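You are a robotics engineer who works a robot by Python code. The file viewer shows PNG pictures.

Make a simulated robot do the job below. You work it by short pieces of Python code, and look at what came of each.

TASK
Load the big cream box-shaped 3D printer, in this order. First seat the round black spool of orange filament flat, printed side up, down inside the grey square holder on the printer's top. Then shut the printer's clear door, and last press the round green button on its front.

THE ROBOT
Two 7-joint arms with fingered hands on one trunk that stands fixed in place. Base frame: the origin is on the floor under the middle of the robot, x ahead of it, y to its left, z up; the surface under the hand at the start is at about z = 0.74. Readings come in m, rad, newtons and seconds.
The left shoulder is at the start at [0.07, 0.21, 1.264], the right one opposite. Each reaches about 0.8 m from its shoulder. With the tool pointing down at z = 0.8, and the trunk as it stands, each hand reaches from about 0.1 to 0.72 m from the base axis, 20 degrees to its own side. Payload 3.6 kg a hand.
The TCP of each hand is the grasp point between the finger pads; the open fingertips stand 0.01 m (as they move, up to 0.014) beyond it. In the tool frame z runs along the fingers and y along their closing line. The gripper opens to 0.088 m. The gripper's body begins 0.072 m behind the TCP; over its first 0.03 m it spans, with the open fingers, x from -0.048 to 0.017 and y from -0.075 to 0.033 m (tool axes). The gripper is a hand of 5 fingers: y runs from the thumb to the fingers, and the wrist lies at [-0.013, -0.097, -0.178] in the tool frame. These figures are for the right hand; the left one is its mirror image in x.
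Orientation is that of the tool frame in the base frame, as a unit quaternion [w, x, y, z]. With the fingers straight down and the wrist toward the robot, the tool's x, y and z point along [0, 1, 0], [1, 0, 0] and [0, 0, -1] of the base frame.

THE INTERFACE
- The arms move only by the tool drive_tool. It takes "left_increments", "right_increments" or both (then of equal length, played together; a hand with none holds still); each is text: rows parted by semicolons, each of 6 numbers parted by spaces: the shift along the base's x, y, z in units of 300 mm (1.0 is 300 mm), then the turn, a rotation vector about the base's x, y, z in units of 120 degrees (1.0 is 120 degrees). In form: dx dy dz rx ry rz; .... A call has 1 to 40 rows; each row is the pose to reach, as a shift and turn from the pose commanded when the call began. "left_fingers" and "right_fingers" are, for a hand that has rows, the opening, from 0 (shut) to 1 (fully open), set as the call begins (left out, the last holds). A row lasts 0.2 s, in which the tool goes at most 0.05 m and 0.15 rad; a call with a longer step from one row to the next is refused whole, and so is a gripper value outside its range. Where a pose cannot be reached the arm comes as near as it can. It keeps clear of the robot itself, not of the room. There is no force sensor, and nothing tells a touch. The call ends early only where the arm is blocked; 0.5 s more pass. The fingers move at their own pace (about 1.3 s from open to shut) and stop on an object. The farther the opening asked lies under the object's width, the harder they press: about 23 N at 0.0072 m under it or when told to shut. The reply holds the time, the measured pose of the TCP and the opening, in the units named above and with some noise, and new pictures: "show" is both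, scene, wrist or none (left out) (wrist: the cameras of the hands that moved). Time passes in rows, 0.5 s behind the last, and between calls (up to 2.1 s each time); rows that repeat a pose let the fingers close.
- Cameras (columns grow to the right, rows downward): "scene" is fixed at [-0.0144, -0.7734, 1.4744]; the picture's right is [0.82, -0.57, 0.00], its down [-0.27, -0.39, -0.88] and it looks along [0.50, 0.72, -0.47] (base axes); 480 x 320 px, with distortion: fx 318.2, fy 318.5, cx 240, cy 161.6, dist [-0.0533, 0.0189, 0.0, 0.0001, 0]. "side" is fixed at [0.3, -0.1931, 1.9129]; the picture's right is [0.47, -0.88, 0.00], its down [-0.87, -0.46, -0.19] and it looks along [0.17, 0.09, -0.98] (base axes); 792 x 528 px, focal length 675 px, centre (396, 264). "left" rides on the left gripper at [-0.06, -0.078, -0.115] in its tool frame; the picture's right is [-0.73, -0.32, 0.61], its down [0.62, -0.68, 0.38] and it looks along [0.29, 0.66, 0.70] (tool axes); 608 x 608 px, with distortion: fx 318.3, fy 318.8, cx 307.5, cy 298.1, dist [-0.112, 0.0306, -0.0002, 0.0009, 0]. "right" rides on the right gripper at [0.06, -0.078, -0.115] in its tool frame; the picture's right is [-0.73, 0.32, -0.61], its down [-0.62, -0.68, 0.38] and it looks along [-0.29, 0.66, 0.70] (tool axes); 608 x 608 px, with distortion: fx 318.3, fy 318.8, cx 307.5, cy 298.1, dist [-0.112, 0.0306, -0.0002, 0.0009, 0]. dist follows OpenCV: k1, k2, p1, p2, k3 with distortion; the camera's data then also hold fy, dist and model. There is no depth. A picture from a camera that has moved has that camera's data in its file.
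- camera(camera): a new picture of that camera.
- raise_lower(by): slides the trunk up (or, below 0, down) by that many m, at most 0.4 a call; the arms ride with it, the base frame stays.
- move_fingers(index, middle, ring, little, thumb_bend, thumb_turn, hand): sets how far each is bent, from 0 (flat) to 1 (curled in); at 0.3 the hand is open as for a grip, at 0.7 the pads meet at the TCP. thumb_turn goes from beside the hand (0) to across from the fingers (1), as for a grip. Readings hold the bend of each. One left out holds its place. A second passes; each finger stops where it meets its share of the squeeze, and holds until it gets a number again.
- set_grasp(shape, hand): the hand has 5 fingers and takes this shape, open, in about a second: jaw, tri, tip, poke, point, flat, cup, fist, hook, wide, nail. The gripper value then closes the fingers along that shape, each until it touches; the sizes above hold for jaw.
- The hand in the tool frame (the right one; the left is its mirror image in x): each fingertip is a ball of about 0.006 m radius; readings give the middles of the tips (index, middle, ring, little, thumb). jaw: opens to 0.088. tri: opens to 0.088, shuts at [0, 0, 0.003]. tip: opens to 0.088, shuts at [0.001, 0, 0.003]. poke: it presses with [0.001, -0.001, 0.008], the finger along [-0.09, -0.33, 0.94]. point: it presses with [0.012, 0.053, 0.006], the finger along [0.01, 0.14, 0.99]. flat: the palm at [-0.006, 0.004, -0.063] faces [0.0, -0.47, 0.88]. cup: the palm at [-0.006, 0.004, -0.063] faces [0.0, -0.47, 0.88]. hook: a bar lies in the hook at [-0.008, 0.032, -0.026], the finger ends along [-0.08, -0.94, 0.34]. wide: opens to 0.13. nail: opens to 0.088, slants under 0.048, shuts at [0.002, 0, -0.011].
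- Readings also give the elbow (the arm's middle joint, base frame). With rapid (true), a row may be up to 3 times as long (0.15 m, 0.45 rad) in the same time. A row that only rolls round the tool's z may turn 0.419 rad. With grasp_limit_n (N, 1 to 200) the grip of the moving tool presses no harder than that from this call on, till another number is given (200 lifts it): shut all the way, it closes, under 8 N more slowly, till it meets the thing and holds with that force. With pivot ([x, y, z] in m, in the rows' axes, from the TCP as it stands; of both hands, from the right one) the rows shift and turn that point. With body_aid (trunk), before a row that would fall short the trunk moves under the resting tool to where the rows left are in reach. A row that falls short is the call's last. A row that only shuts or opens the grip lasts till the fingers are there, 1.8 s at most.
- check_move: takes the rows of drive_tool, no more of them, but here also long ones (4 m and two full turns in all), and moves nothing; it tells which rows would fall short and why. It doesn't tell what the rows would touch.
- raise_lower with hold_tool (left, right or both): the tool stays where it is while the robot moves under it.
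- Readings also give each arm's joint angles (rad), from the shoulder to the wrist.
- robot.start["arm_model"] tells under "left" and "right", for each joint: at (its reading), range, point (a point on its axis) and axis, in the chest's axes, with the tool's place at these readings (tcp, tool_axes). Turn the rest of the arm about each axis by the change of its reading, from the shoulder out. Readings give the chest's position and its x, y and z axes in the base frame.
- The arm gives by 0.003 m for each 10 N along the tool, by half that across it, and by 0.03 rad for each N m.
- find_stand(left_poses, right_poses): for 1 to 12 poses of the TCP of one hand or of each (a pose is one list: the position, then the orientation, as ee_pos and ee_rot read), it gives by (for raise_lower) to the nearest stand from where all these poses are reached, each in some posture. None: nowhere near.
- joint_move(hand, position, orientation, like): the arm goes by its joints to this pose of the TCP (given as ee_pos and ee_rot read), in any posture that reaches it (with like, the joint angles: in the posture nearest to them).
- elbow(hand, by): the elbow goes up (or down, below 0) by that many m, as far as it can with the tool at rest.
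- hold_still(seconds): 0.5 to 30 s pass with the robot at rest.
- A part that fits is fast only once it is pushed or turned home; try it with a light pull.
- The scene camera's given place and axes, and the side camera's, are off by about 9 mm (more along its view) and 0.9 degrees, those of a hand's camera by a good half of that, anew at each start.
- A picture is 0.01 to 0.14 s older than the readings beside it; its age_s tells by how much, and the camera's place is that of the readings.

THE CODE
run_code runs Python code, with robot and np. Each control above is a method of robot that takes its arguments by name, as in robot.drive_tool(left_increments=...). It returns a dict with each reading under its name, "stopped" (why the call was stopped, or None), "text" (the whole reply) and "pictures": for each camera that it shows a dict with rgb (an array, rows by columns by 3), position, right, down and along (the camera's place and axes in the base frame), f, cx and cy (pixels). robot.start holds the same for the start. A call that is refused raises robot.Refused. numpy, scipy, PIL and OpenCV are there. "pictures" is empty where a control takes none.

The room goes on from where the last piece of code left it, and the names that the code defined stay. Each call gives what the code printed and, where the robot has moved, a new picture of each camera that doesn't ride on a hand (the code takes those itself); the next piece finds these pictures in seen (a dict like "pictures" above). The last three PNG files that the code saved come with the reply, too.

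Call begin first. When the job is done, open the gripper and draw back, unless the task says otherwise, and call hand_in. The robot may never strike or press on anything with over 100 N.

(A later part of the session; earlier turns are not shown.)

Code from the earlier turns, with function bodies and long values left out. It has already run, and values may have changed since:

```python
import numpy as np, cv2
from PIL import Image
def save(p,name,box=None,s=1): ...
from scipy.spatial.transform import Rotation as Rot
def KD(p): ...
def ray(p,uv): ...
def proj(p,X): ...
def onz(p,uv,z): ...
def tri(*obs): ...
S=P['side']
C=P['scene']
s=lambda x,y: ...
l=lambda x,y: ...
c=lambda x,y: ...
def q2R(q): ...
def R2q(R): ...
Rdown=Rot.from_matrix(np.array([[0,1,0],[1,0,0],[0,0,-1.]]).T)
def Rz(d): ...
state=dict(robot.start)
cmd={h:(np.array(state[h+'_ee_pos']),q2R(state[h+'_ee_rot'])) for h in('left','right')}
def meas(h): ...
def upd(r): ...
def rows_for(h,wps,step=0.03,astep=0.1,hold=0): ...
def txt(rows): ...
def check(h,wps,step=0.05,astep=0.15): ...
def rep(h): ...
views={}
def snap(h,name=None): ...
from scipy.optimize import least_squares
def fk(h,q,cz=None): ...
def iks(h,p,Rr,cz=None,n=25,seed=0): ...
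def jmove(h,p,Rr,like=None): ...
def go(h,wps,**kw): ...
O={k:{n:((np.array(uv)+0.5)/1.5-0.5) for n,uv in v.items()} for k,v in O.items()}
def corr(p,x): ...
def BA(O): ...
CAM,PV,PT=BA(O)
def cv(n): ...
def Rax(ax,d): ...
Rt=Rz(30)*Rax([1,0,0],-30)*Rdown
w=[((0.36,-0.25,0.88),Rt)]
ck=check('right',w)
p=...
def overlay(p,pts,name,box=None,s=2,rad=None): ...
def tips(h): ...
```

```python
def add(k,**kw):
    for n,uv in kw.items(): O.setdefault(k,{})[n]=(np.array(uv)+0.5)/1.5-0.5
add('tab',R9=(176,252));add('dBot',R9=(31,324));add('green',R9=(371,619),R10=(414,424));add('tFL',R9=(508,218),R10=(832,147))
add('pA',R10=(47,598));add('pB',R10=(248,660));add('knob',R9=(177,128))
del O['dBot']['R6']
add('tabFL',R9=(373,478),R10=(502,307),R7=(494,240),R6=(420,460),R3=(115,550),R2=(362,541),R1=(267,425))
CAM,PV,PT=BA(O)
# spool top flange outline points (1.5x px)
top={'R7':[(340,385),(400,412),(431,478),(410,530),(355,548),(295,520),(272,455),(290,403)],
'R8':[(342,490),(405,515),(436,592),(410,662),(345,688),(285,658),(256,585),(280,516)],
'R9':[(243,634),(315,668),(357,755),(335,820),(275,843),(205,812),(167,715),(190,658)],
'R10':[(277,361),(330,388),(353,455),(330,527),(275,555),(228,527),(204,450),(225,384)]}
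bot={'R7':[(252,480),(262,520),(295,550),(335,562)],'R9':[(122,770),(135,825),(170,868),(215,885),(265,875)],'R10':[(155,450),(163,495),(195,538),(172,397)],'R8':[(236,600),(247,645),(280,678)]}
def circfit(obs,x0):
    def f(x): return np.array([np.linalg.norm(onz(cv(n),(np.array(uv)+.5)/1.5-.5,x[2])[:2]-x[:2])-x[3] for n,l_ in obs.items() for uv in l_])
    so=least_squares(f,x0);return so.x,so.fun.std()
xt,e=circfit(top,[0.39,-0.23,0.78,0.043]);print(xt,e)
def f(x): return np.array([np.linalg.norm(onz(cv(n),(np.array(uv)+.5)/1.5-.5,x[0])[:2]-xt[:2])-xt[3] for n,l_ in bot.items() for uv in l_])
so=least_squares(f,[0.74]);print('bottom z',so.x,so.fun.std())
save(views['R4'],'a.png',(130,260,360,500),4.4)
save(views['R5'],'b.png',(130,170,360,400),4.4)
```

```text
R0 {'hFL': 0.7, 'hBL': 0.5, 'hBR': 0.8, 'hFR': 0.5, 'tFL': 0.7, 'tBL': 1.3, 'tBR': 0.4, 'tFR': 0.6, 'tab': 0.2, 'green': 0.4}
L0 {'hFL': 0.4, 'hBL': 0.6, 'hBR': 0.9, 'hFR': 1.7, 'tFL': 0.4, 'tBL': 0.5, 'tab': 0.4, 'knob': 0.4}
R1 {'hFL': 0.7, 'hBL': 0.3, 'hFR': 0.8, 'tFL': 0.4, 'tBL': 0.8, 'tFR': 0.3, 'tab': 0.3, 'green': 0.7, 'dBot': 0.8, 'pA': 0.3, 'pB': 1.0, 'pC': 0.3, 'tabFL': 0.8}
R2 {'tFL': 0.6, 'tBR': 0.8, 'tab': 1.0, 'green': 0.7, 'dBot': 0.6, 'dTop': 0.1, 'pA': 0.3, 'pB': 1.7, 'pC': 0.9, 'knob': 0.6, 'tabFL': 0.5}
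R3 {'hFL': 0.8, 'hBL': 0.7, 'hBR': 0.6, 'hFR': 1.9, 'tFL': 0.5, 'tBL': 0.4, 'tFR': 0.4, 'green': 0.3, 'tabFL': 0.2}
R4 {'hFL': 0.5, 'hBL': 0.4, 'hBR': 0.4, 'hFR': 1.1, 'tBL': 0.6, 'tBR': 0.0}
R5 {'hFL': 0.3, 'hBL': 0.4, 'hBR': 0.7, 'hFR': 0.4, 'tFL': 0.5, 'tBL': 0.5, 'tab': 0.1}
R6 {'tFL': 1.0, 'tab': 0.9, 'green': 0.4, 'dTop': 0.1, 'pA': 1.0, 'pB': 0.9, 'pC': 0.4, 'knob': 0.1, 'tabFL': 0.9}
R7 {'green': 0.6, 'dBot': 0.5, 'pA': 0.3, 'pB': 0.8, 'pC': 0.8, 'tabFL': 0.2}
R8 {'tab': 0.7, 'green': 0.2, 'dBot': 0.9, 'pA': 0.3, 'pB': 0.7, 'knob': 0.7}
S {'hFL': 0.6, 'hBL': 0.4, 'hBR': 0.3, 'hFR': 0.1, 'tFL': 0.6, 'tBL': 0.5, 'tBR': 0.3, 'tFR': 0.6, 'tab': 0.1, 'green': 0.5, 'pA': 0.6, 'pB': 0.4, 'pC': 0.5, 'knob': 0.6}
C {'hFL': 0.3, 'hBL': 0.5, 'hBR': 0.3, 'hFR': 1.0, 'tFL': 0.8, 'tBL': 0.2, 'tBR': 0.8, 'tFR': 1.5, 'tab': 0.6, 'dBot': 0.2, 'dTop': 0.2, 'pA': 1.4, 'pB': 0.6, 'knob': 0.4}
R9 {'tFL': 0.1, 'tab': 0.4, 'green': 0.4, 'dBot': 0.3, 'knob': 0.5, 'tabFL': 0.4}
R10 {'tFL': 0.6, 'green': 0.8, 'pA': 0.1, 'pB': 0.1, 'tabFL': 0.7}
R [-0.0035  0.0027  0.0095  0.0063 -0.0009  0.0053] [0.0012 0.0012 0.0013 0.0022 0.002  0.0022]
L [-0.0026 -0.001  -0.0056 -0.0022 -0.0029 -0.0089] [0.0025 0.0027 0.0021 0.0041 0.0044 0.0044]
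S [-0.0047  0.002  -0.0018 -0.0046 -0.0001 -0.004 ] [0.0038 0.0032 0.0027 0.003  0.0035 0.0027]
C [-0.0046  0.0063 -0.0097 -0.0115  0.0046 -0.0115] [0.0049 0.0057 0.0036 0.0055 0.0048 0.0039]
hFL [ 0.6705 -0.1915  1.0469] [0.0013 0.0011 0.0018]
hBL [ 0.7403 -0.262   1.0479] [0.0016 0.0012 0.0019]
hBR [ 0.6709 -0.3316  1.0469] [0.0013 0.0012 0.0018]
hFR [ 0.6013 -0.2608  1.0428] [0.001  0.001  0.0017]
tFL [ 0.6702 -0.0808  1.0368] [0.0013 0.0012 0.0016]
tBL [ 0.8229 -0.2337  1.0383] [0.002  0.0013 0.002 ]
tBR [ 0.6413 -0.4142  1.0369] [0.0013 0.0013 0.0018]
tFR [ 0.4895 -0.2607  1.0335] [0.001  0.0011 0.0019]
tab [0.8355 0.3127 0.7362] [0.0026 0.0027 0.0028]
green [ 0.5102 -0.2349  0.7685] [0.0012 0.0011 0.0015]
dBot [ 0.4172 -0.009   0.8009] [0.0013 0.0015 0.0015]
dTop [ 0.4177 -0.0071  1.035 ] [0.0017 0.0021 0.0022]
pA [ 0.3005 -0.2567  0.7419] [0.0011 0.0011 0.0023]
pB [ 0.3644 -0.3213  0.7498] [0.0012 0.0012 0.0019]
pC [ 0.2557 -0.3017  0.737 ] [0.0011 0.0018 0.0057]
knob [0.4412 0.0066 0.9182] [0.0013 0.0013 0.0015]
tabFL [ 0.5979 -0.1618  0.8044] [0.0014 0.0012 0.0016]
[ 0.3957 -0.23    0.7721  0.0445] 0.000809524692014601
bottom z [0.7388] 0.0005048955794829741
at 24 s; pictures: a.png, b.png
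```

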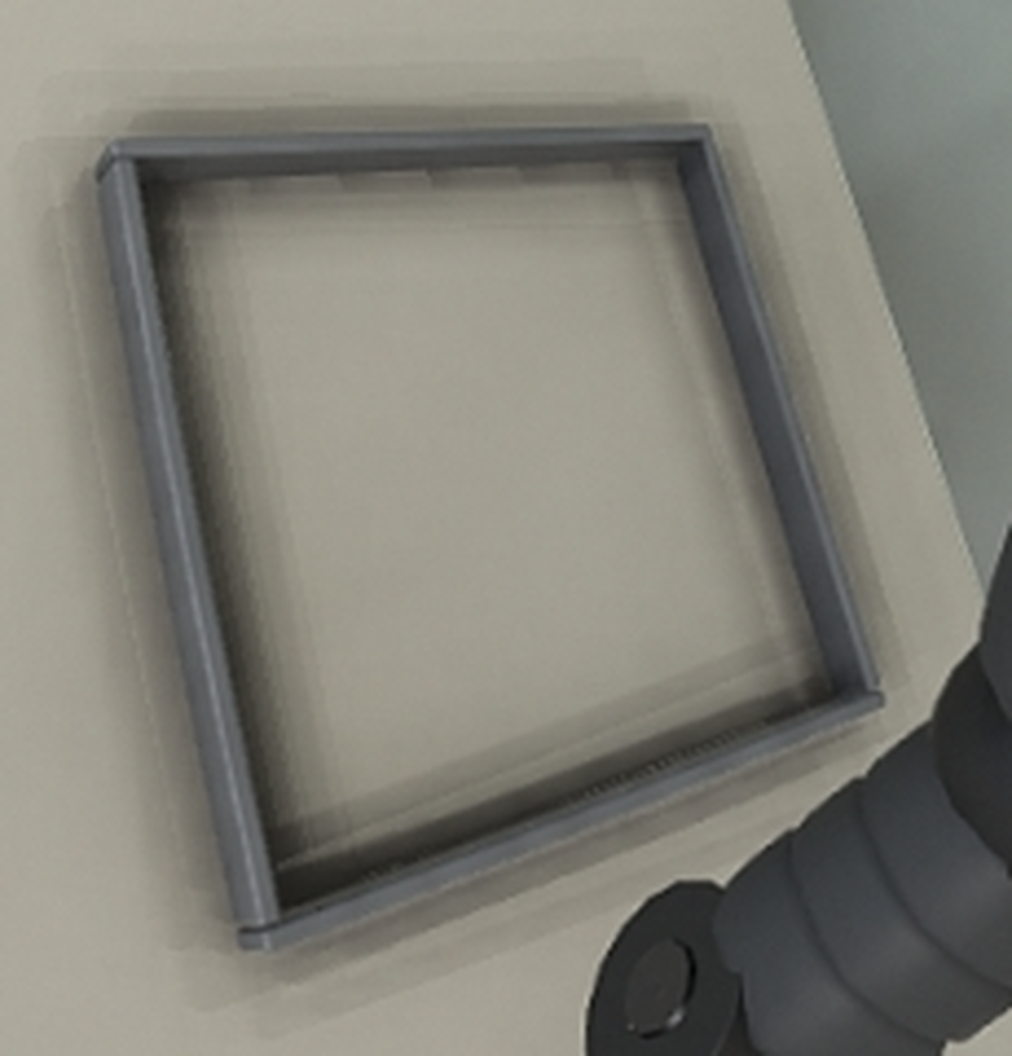

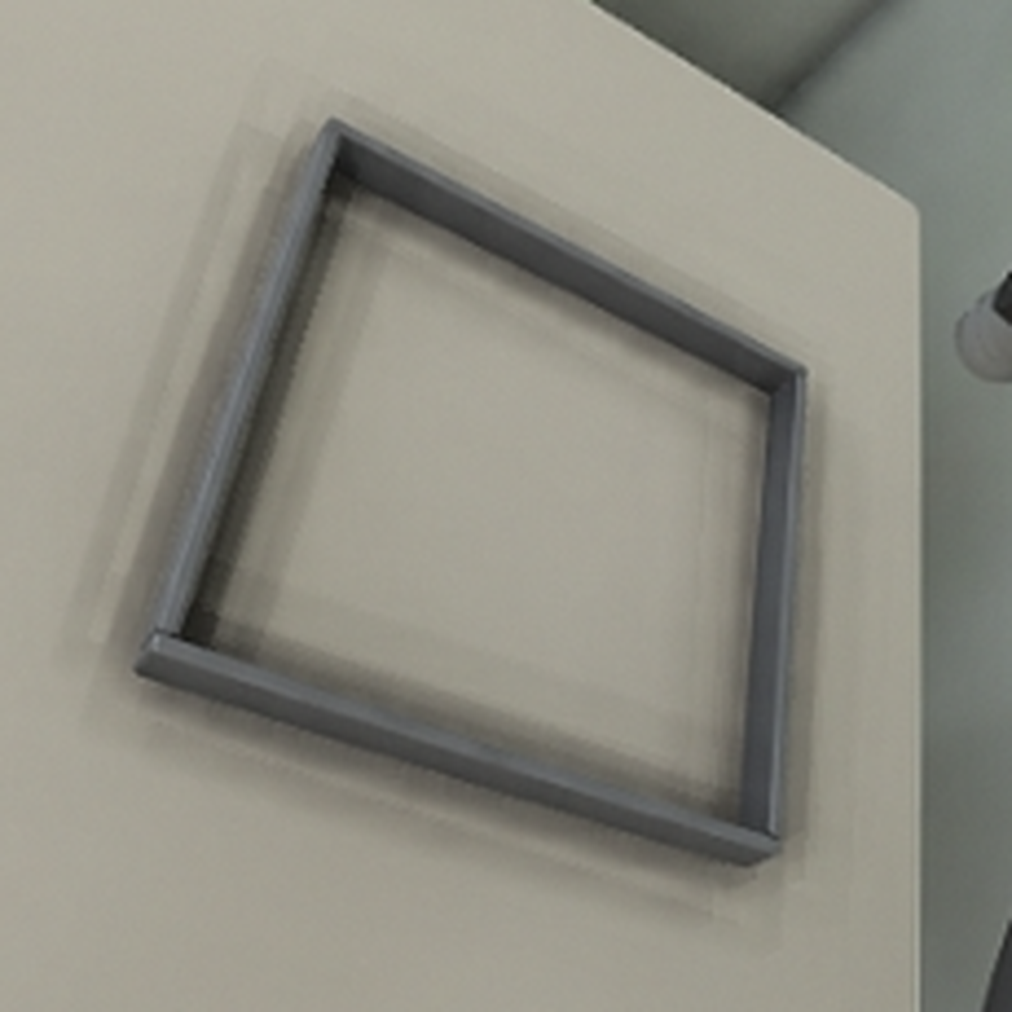

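```python
c4=lambda x,y:(cv('R4'),(130+(x+.5)/4.4-.5,260+(y+.5)/4.4-.5))
c5=lambda x,y:(cv('R5'),(130+(x+.5)/4.4-.5,170+(y+.5)/4.4-.5))
I4=[(133,159),(700,140),(866,692),(277,920)];I5=[(341,136),(796,376),(770,838),(179,635)]
for a,b in zip(I4,I5): print(tri(c4(*a),c5(*b)),onz(*c4(*a),1.047),onz(*c5(*b),1.047))
print('floor',tri(c4(678,160),c5(769,393)))
HI=np.array([onz(*c4(*a),1.047) for a in I4]);print(HI.mean(0),np.linalg.norm(HI-np.roll(HI,1,0),axis=1))
# core radius
for n,uv in [('R9',(146,770)),('R9',(175,835)),('R10',(176,455))]:
    print(np.linalg.norm(onz(cv(n),np.array(uv)/1.5,0.741)[:2]-xt[:2]))
Rg=Rz(40)*Rdown
G=np.array([xt[0],xt[1],0.762])+Rg.apply([0.003,0,0])
w=[(G+[0,0,0.11],Rg),(G+[0,0,0.045],Rg)]
ck=check('right',w+[(G,Rg)]);print(ck)
if 'every row' in ck:
    r=go('right',w,hold=2,fingers=0.88);p=snap('right','R11');save(p,'a.png',s=1.5);print(tips('right'))
```

```text
(array([ 0.671 , -0.1948,  1.0468]), array([0.0002, 0.0002])) [ 0.6711 -0.1949  1.047 ] [ 0.6706 -0.1948  1.047 ]
(array([ 0.7383, -0.2619,  1.0462]), array([0.0001, 0.0001])) [ 0.7377 -0.2617  1.047 ] [ 0.7372 -0.262   1.047 ]
(array([ 0.6718, -0.3291,  1.0453]), array([0.0001, 0.0001])) [ 0.6709 -0.3278  1.047 ] [ 0.6706 -0.3288  1.047 ]
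(array([ 0.6042, -0.2609,  1.047 ]), array([0.0001, 0.0001])) [ 0.6041 -0.2608  1.047 ] [ 0.6043 -0.261   1.047 ]
floor (array([ 0.7363, -0.2617,  1.0402]), array([0.0005, 0.0005]))
[ 0.6709 -0.2613  1.047 ] [0.094  0.0943 0.094  0.0946]
0.03682599664361159
0.036564094126987905
0.03635254250775253
every row is in reach
right fingertips at the last pose, as now bent (base frame): [[0.445, -0.177, 0.775], [0.454, -0.188, 0.774], [0.463, -0.199, 0.778], [0.47, -0.214, 0.795], [0.34, -0.272, 0.776]]
right pos [ 0.3932 -0.2255  0.8079] err [-0.0006  0.0022  0.0009] roterr [-0.16  0.2  -0.05] w 0.1144 elbow [0.168, -0.4811, 1.1515] chest z 1.2644 q [0.696, 1.161, -1.513, 1.937, 0.543, -0.435, 0.545]
[[ 0.437  -0.1821  0.8137]
 [ 0.4462 -0.1918  0.8118]
 [ 0.457  -0.2024  0.8161]
 [ 0.4628 -0.215   0.8349]
 [ 0.3445 -0.266   0.8144]]
at 26 s; pictures: scene, side, a.png
```

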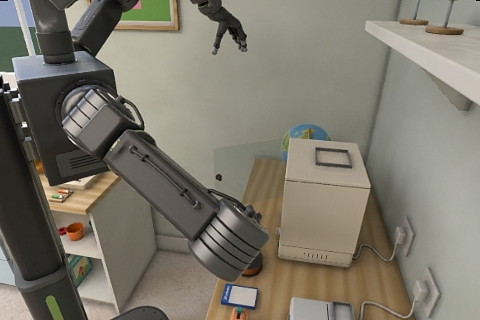

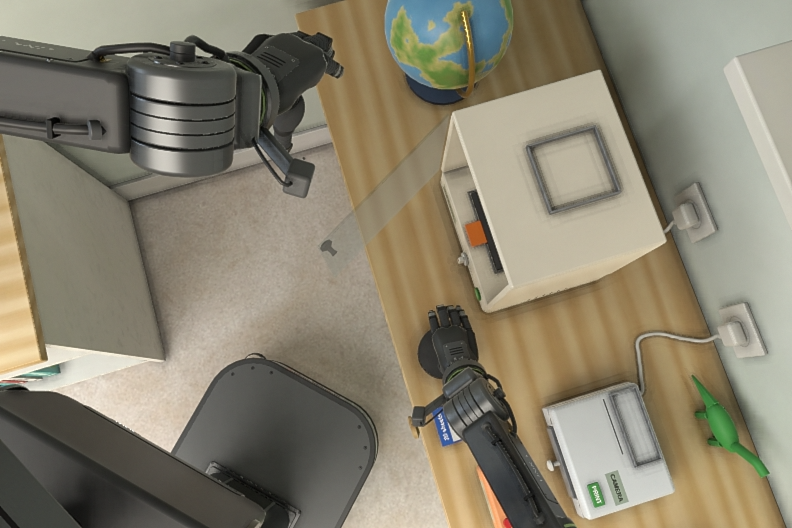

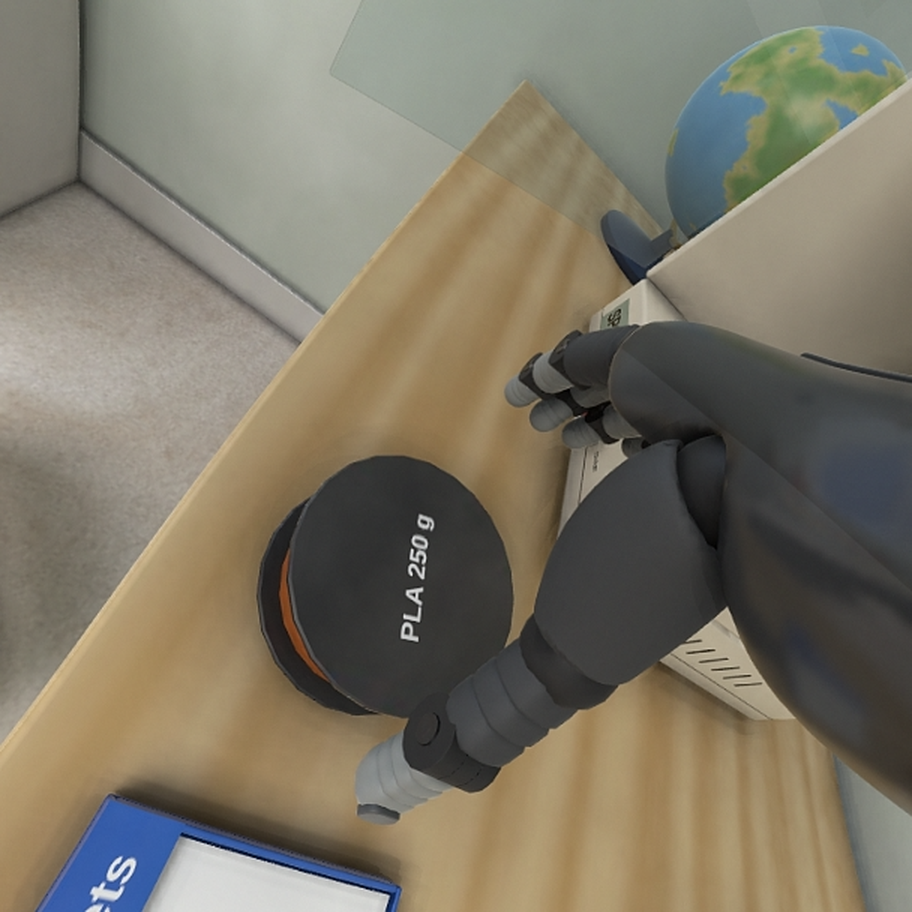

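```python
def circle(c,r,n=24,Rr=None):
    a=np.linspace(0,2*np.pi,n,endpoint=False);d=np.stack([r*np.cos(a),r*np.sin(a),0*a],1)
    return np.array(c)+(d if Rr is None else Rr.apply(d))
def settle(h,p,Rr=None,tol=0.0008,n=2):
    for i in range(n):
        e=np.array(p)-meas(h)[0]
        if np.linalg.norm(e)<tol or np.linalg.norm(e)>0.006: break
        go(h,[(cmd[h][0]+e,Rr)],hold=2)
r=go('right',[(G,Rg)],step=0.01,hold=2)
settle('right',G,tol=0.0012,n=1)
p=snap('right','R12');print(tips('right'))
overlay(corr(p,CAM['R']),circle(xt[:3],0.044),'a.png',(150,200,480,580),2.7)
```

```text
right pos [ 0.3925 -0.2265  0.7613] err [-0.0013  0.0012 -0.0007] roterr [-0.16  0.2  -0.05] w 0.1144 elbow [0.1687, -0.4674, 1.1255] chest z 1.2644 q [0.613, 1.072, -1.497, 1.785, 0.469, -0.356, 0.562]
right pos [ 0.3933 -0.2275  0.7635] err [-0.0018  0.0014  0.0008] roterr [-0.16  0.2  -0.05] w 0.1144 elbow [0.1689, -0.4652, 1.1259] chest z 1.2644 q [0.618, 1.073, -1.499, 1.785, 0.476, -0.354, 0.557]
[[ 0.4371 -0.1841  0.7693]
 [ 0.4463 -0.1938  0.7674]
 [ 0.4571 -0.2044  0.7717]
 [ 0.4629 -0.217   0.7905]
 [ 0.3446 -0.268   0.77  ]]
at 29 s; pictures: scene, side, a.png
```

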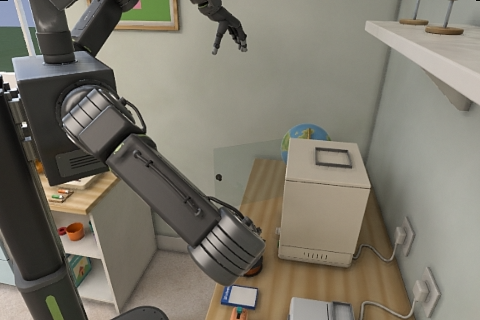

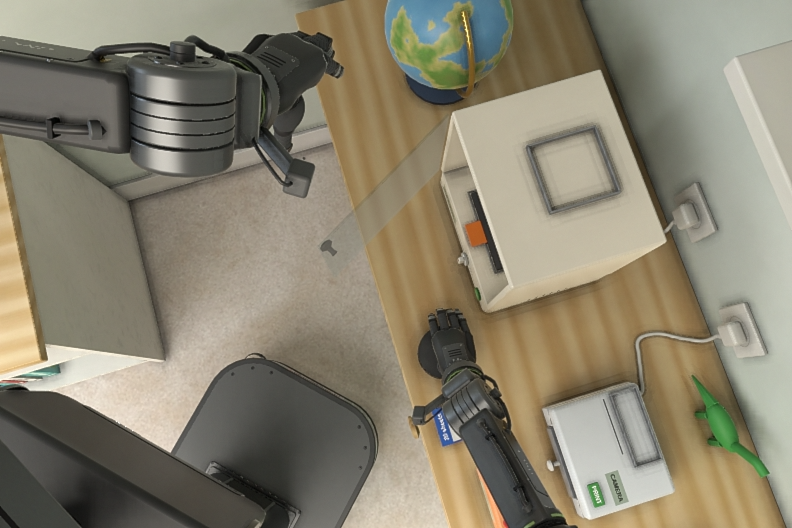

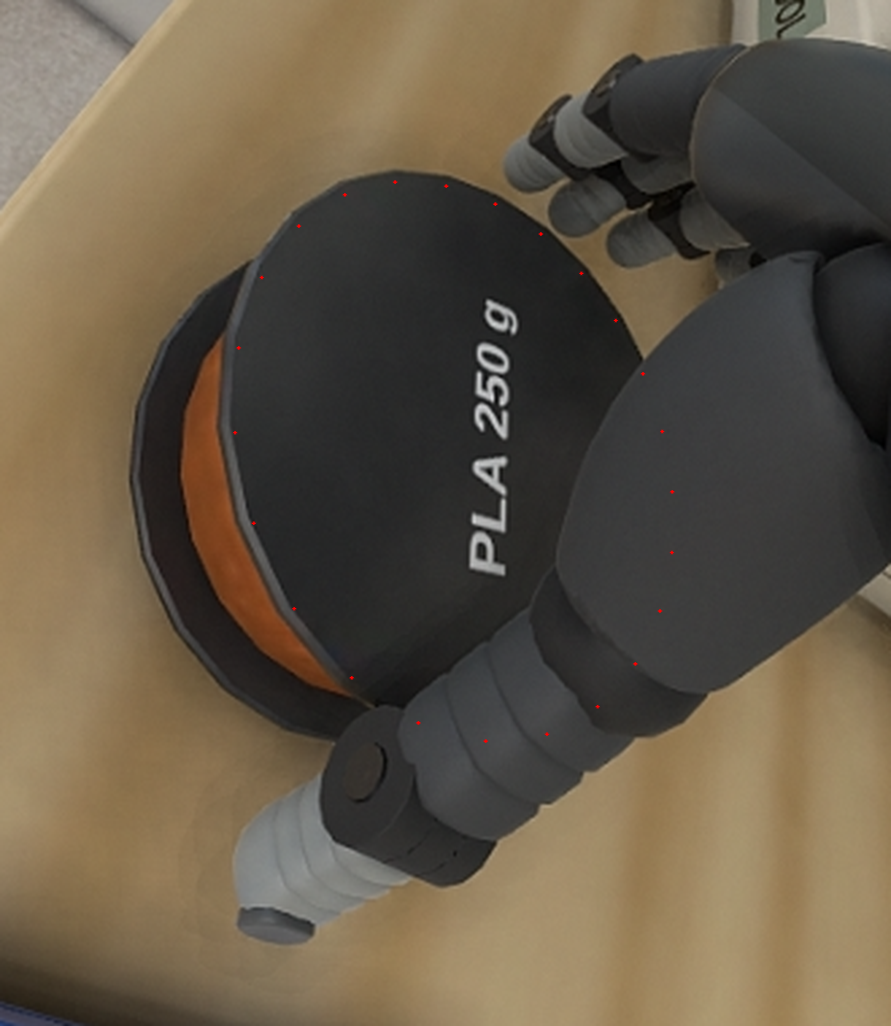

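```python
r=go('right',[(cmd['right'][0]+[0,0,-0.001],Rg)],hold=4,fingers=0.098/0.13,grasp_limit_n=15)
p=snap('right','R13');print(tips('right'),state['right_bend'])
overlay(corr(p,CAM['R']),circle(xt[:3],0.044),'a.png',(150,200,480,580),2.5)
r=go('right',[(cmd['right'][0],Rg)],hold=8,fingers=0.068/0.13,grasp_limit_n=15)
p=snap('right','R14');print(tips('right'),state['right_bend'],state['right_fingertips'])
overlay(corr(p,CAM['R']),circle(xt[:3],0.044),'b.png',(150,200,480,580),2.5)
```

```text
right pos [ 0.3936 -0.2284  0.7619] err [-0.0015  0.0005  0.0002] roterr [-0.16  0.2  -0.05] w 0.0976 elbow [0.1689, -0.4652, 1.1259] chest z 1.2644 q [0.618, 1.073, -1.501, 1.782, 0.476, -0.353, 0.557]
[[ 0.4325 -0.1888  0.7629]
 [ 0.4417 -0.1994  0.7611]
 [ 0.4503 -0.2106  0.7635]
 [ 0.457  -0.2216  0.7816]
 [ 0.3512 -0.2627  0.7632]] [0.27, 0.27, 0.26, 0.24, 0.15, 0.97]
right pos [ 0.3943 -0.2276  0.7649] err [-0.0008  0.0013  0.0032] roterr [-0.26  0.25 -0.05] w 0.0863 elbow [0.1711, -0.4648, 1.1269] chest z 1.2645 q [0.625, 1.073, -1.504, 1.785, 0.487, -0.36, 0.553]
[[ 0.4299 -0.1911  0.7628]
 [ 0.4335 -0.2061  0.7605]
 [ 0.4433 -0.2175  0.7642]
 [ 0.4502 -0.2281  0.7773]
 [ 0.3548 -0.2607  0.7642]] [0.29, 0.36, 0.36, 0.39, 0.28, 0.97] [[0.0051, 0.0507, 0.0018], [-0.0087, 0.0439, 0.0041], [-0.0237, 0.0441, 0.0004], [-0.0363, 0.0425, -0.0126], [0.0, -0.0515, 0.001]]
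at 33 s; pictures: scene, side, a.png, b.png
```

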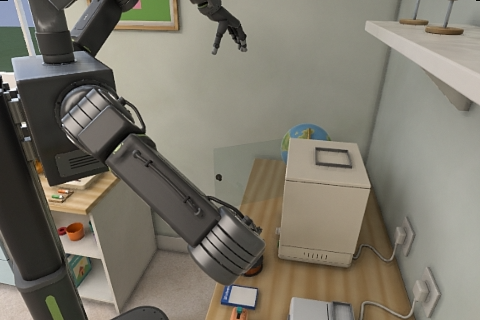

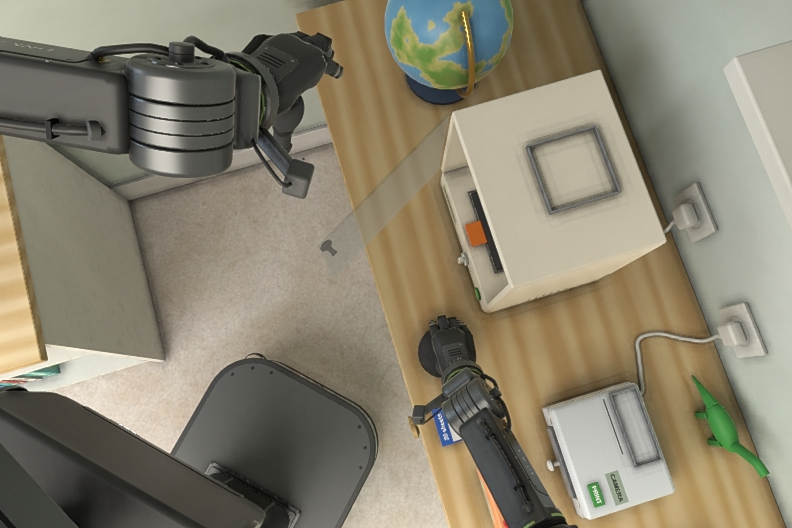

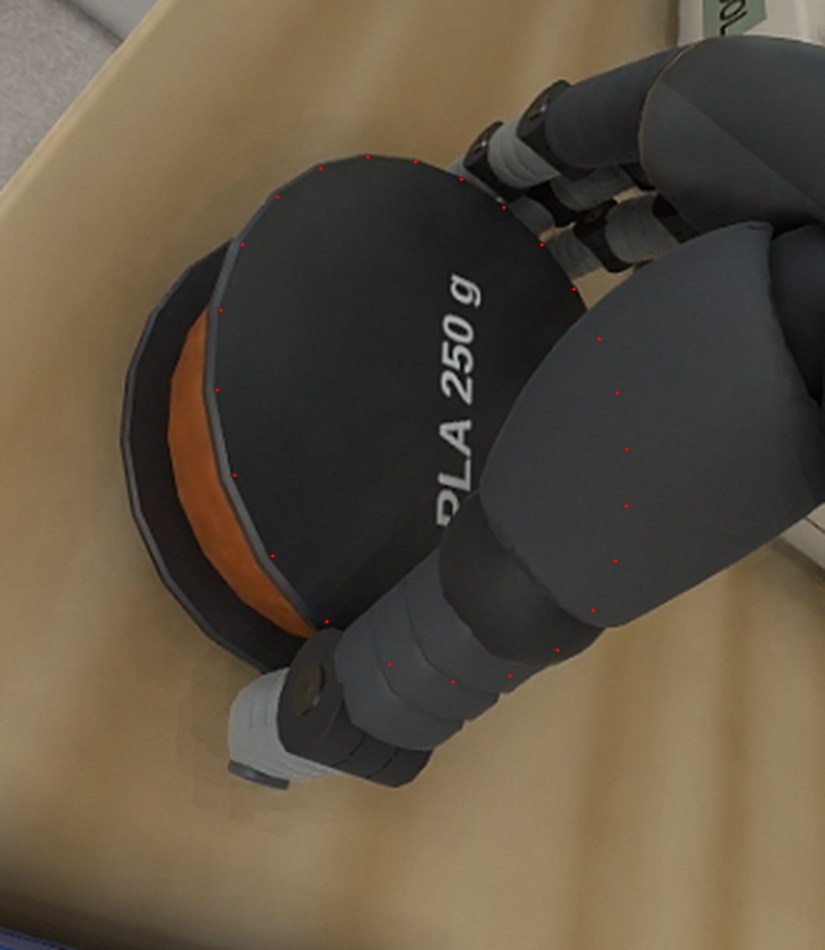

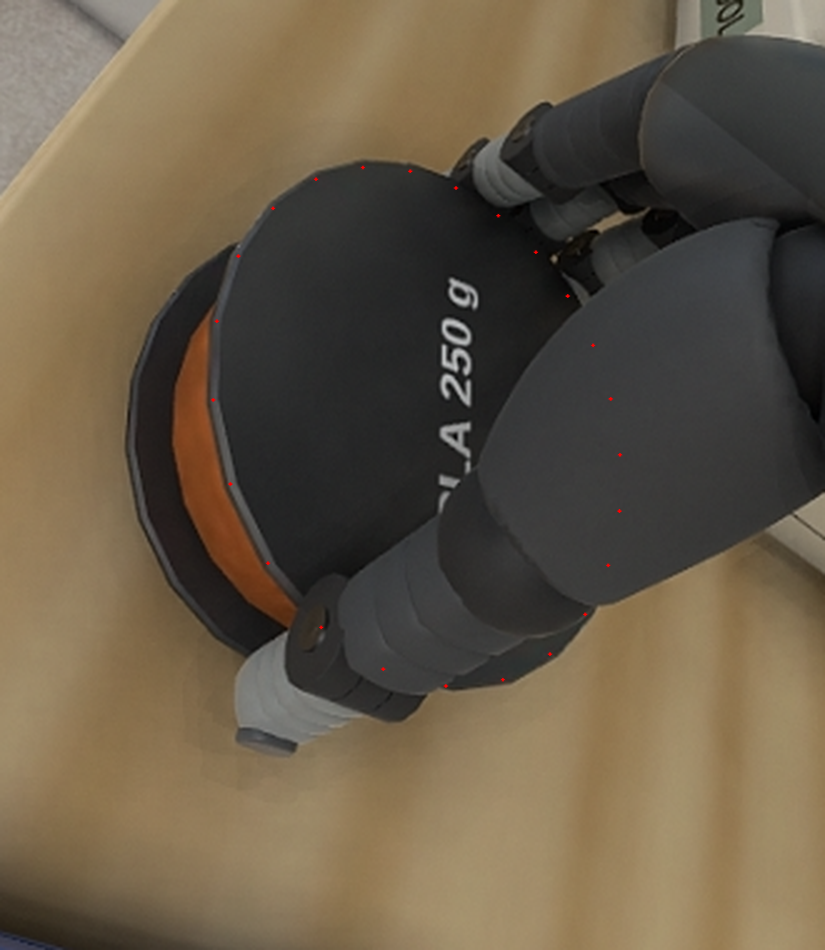

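```python
r=go('right',[(cmd['right'][0]+[0,0,0.018],Rg)],step=0.004,hold=3)
p=snap('right','R15');print(state['right_bend'],state['right_fingertips'])
dz=meas('right')[0]-views['R14']['tcp'][0]
overlay(corr(p,CAM['R']),circle(xt[:3]+dz,0.044),'b.png',(150,200,480,580),2.5)
```

```text
right pos [ 0.3937 -0.2261  0.7861] err [-0.0014  0.0028  0.0064] roterr [-0.69  0.7  -0.16] w 0.0693 elbow [0.1732, -0.4725, 1.1379] chest z 1.2629 q [0.7, 1.112, -1.552, 1.862, 0.511, -0.405, 0.571]
SHORT:  0.39, 1.0]
right_fingertips: [[0.0057, 0.0385, 0.0035], [-0.009, 0.0379, 0.0037], [-0.0231, 0.0383, 0.0015], [-0.035, 0.0373, -0.0106], [-0.0009, -0.0344, 0.0041]]
right_joint angles: [0.7, 1.112, -1.552, 1.862, 0.511, -0.405, 0.571]
right_elbow: [0.1732, -0.4725, 1.1379]
right joints allow a turn about the tool's z of: [1.222, -0.175]
trunk travel left (down, up): [-0.8, 0.14]
chest position: [0.0021, 0.0005, 1.2629]
chest axes: [[1.0, 0.0, -0.0014], [0.0, 1.0, 0.0001], [0.0014, -0.0001, 1.0]]
[0.4, 0.41, 0.41, 0.43, 0.39, 1.0] [[0.0057, 0.0385, 0.0035], [-0.009, 0.0379, 0.0037], [-0.0231, 0.0383, 0.0015], [-0.035, 0.0373, -0.0106], [-0.0009, -0.0344, 0.0041]]
at 35 s; pictures: scene, side, b.png
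```

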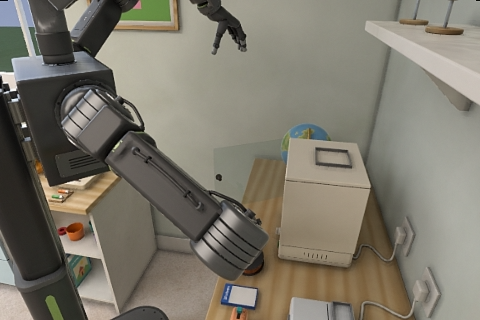

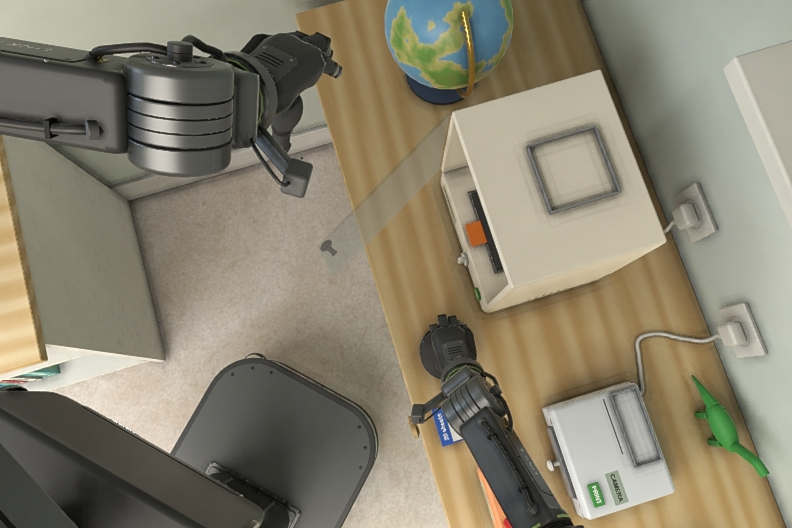

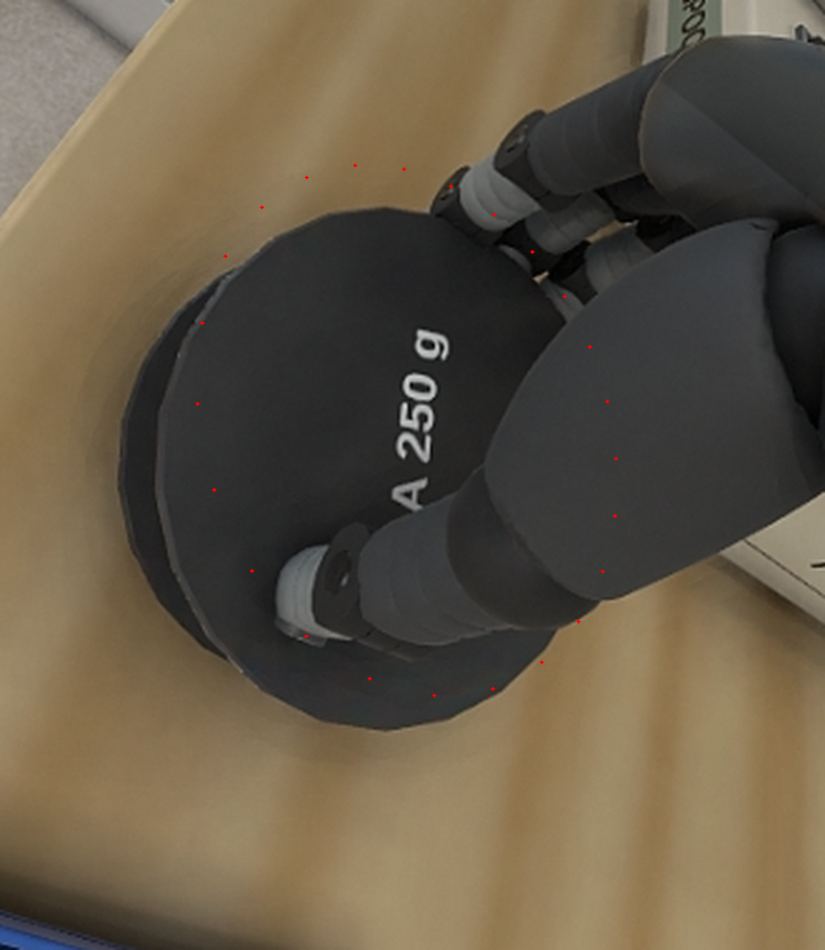

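```python
r=upd(robot.move_fingers(thumb_bend=0.05,hand='right'));rep('right');print(state['right_bend'],state['right_fingertips'])
p=snap('right');save(p,'a.png',(150,200,480,580),2.5)
cmd['right']=(np.array([0.3951,-0.2289,0.7797]),Rg)
r=go('right',[(cmd['right'][0]+[0,0,-0.016],Rg)],step=0.004,hold=2)
print(state['right_bend'],state['right_fingertips'])
p=snap('right');save(p,'b.png',(150,200,480,580),2.5)
```

```text
right pos [ 0.395  -0.2271  0.7817] err [ 0.0013 -0.001  -0.0044] roterr [ 0.42 -0.45  0.1 ] w 0.0828 elbow [0.1695, -0.4729, 1.1365] chest z 1.2632 q [0.679, 1.11, -1.541, 1.85, 0.487, -0.382, 0.581]
[0.4, 0.4, 0.41, 0.44, 0.17, 0.99] [[0.0057, 0.0385, 0.0035], [-0.0084, 0.0386, 0.0043], [-0.0231, 0.0383, 0.0015], [-0.035, 0.0374, -0.0109], [-0.0039, -0.0591, -0.0036]]
right pos [ 0.3938 -0.2273  0.7652] err [-0.0013  0.0016  0.0015] roterr [-0.37  0.3  -0.16] w 0.087 elbow [0.1764, -0.465, 1.1297] chest z 1.2632 q [0.649, 1.077, -1.534, 1.794, 0.464, -0.358, 0.586]
[0.4, 0.4, 0.41, 0.44, 0.0, 1.0] [[0.0057, 0.0385, 0.0035], [-0.0084, 0.0386, 0.0043], [-0.0231, 0.0383, 0.0015], [-0.035, 0.0374, -0.0109], [-0.0058, -0.0622, -0.0051]]
at 38 s; pictures: scene, side, a.png, b.png
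```

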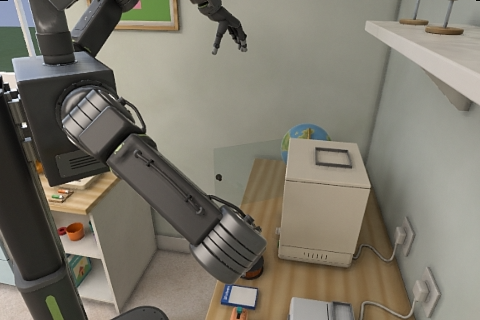

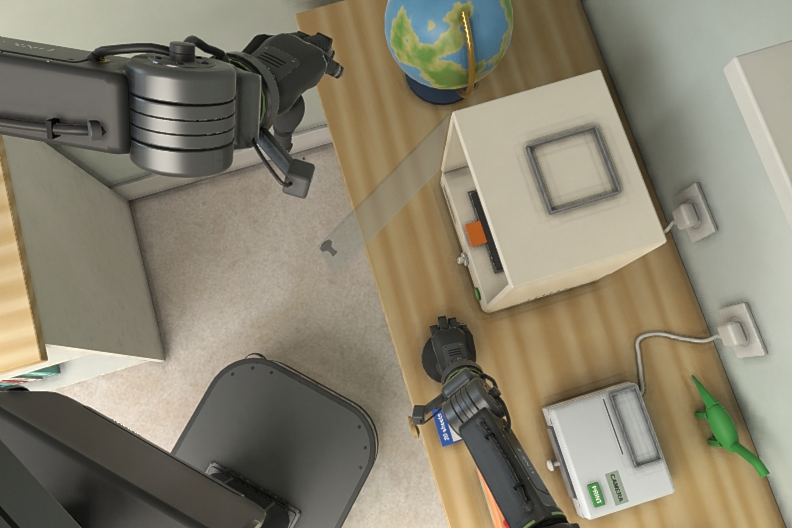

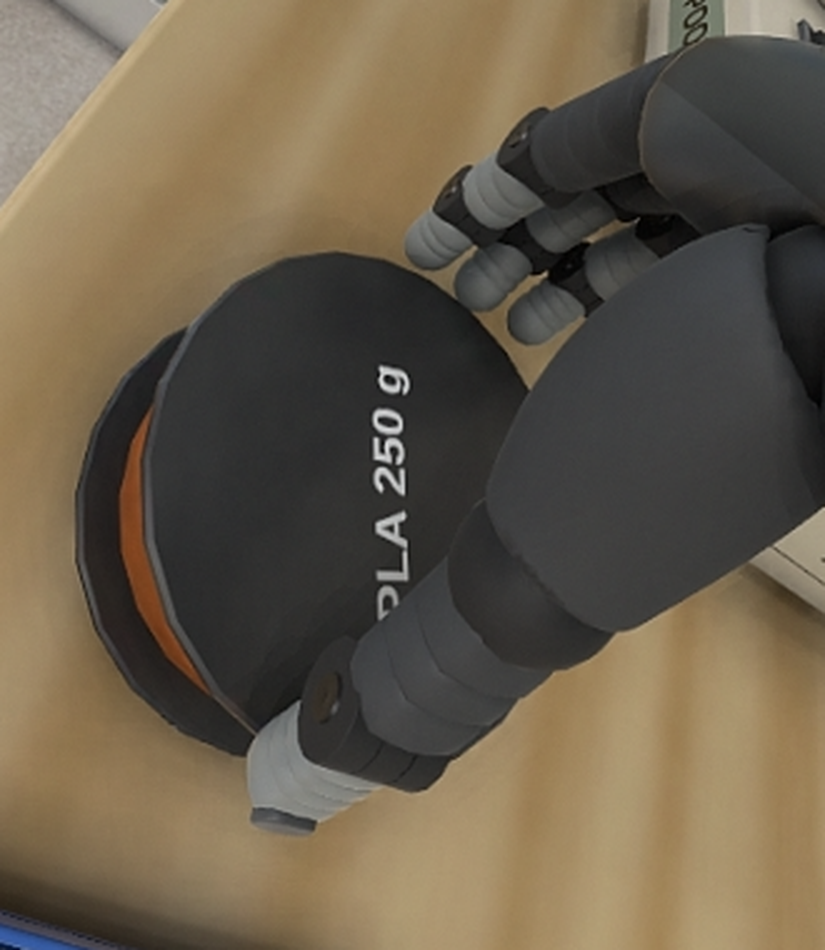

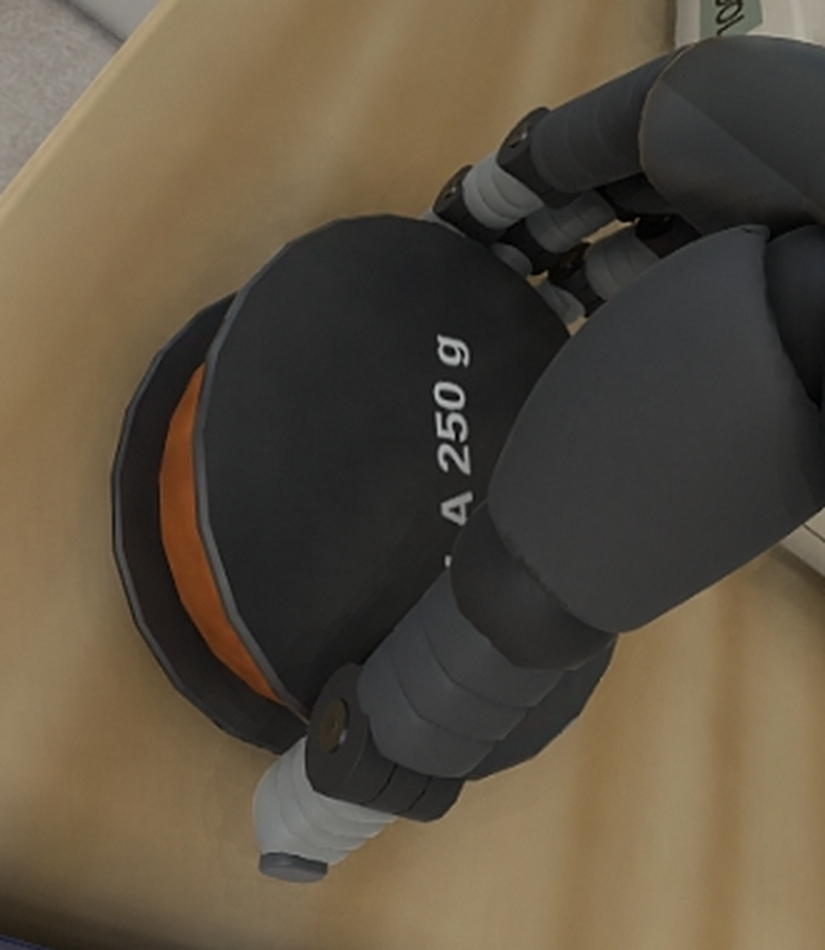

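```python
r=upd(robot.move_fingers(index=0.22,middle=0.22,ring=0.22,little=0.15,hand='right'));print(state['right_bend'],state['right_fingertips'])
r=go('right',[(cmd['right'][0]+Rg.apply([0,-0.004,0]),Rg),(cmd['right'][0]+Rg.apply([0,-0.004,0])+[0,0,0.09],Rg)],step=0.015,hold=2)
p=snap('right','R16');save(p,'a.png',s=1.5)
def toolpt(p,uv,x):
    q=corr(p,CAM['R']);o,d=ray(q,uv);t,Rr=p['tcp'];o=Rr.inv().apply(o-t);d=Rr.inv().apply(d)
    return o+d*(x-o[0])/d[0]
cr=lambda x,y:(150+x/2.5,200+y/2.5)
for nm,n,uv,xs in [('thumb IP disc .28','R14',(315,627),(0.006,0.009)),('nail','R14',(265,742),(0,0.002)),('IP .39','R15',(343,575),(0.006,0.009)),('nail .39','R15',(298,635),(0,.002)),('idx DIP .29','R14',(465,162),(0.01,0.012)),('idx PIP','R14',(525,125),(0.011,.013)),('idx DIP .4','R15',(450,188),(0.01,0.012)),('idx PIP','R15',(520,135),(0.011,.013))]:
    print(nm,[toolpt(views[n],cr(*uv),x) for x in xs])
```

```text
[0.23, 0.22, 0.24, 0.31, 0.01, 1.0] [[0.006, 0.0588, -0.0026], [-0.0102, 0.0613, 0.001], [-0.0234, 0.0583, -0.003], [-0.0372, 0.0477, -0.0143], [-0.0058, -0.0621, -0.0045]]
right pos [ 0.3949 -0.2303  0.8559] err [0.0029 0.0012 0.0022] roterr [-0.16  0.2   0.05] w 0.1057 elbow [0.1576, -0.4932, 1.1792] chest z 1.2632 q [0.81, 1.255, -1.536, 2.072, 0.663, -0.503, 0.494]
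thumb IP disc .28 [array([ 0.006 , -0.0445, -0.0078]), array([ 0.009 , -0.0463, -0.0133])]
nail [array([ 0.    , -0.0577,  0.0045]), array([ 0.002 , -0.0582,  0.0007])]
IP .39 [array([ 0.006 , -0.0365, -0.0123]), array([ 0.009 , -0.0387, -0.0177])]
nail .39 [array([ 0.    , -0.0412,  0.0045]), array([ 0.002 , -0.0423,  0.0007])]
idx DIP .29 [array([ 0.01  ,  0.0552, -0.0024]), array([ 0.012 ,  0.0499, -0.0066])]
idx PIP [array([ 0.011 ,  0.0504, -0.0228]), array([ 0.013 ,  0.0451, -0.0263])]
idx DIP .4 [array([ 0.01  ,  0.0455, -0.0033]), array([ 0.012 ,  0.0405, -0.0076])]
idx PIP [array([ 0.011 ,  0.0454, -0.0243]), array([ 0.013 ,  0.0403, -0.0277])]
at 42 s; pictures: scene, side, a.png
```

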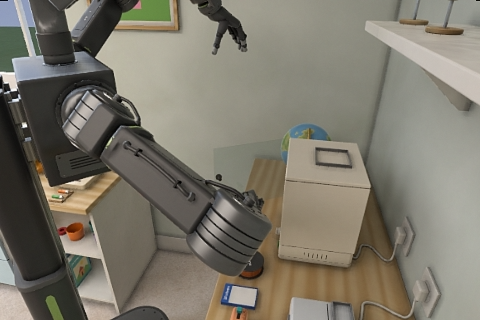

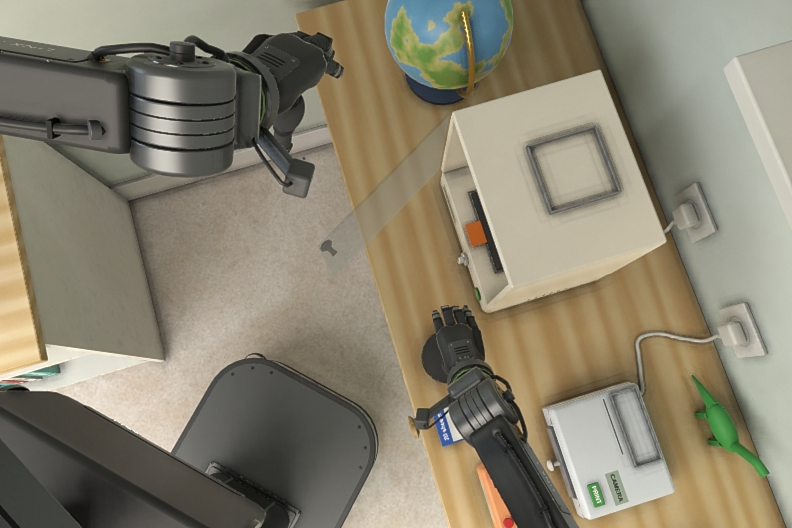

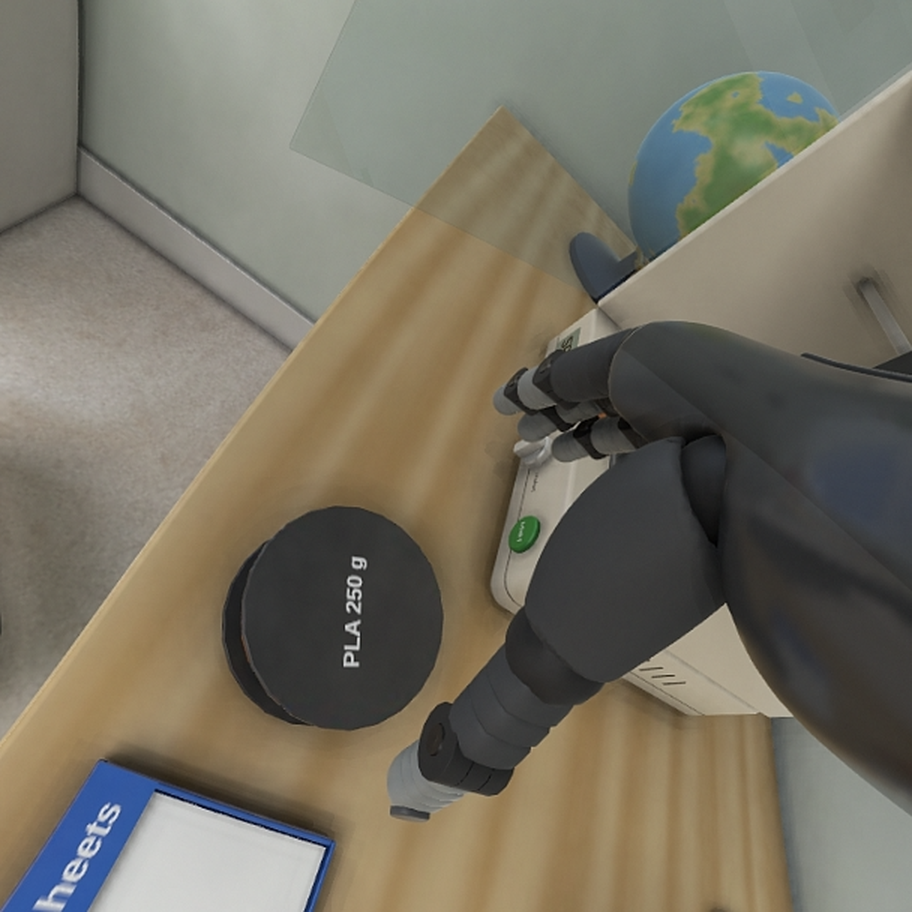

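```python
def profile(p,x,s=5000):
    q=corr(p,CAM['R']);t,Rr=p['tcp']
    ys=np.arange(-0.085,0.085,1/s);zs=np.arange(-0.07,0.025,1/s)
    Y,Z=np.meshgrid(ys,zs);X=np.stack([x+0*Y,Y,Z],-1).reshape(-1,3)
    uv=proj(q,Rr.apply(X)+t).reshape(len(zs),len(ys),2).astype(np.float32)
    im=cv2.remap(p['rgb'],uv[...,0],uv[...,1],cv2.INTER_CUBIC)
    im=(255*(im/255.)**0.6).astype(np.uint8)
    for y in np.arange(-0.08,0.085,0.02):
        for z in np.arange(-0.06,0.025,0.02): cv2.drawMarker(im,(int((y+0.085)*s),int((z+0.07)*s)),(255,0,0) if abs(y)+abs(z)>1e-6 else (0,255,0),0,8)
    return im
save(np.vstack([profile(views['R2'],0.0),profile(views['R5'],0.0)]),'a.png')
save(np.vstack([profile(views['R15'],0.0),profile(views['R14'],0.0)]),'b.png')
```

```text
at 42 s; pictures: a.png, b.png
```

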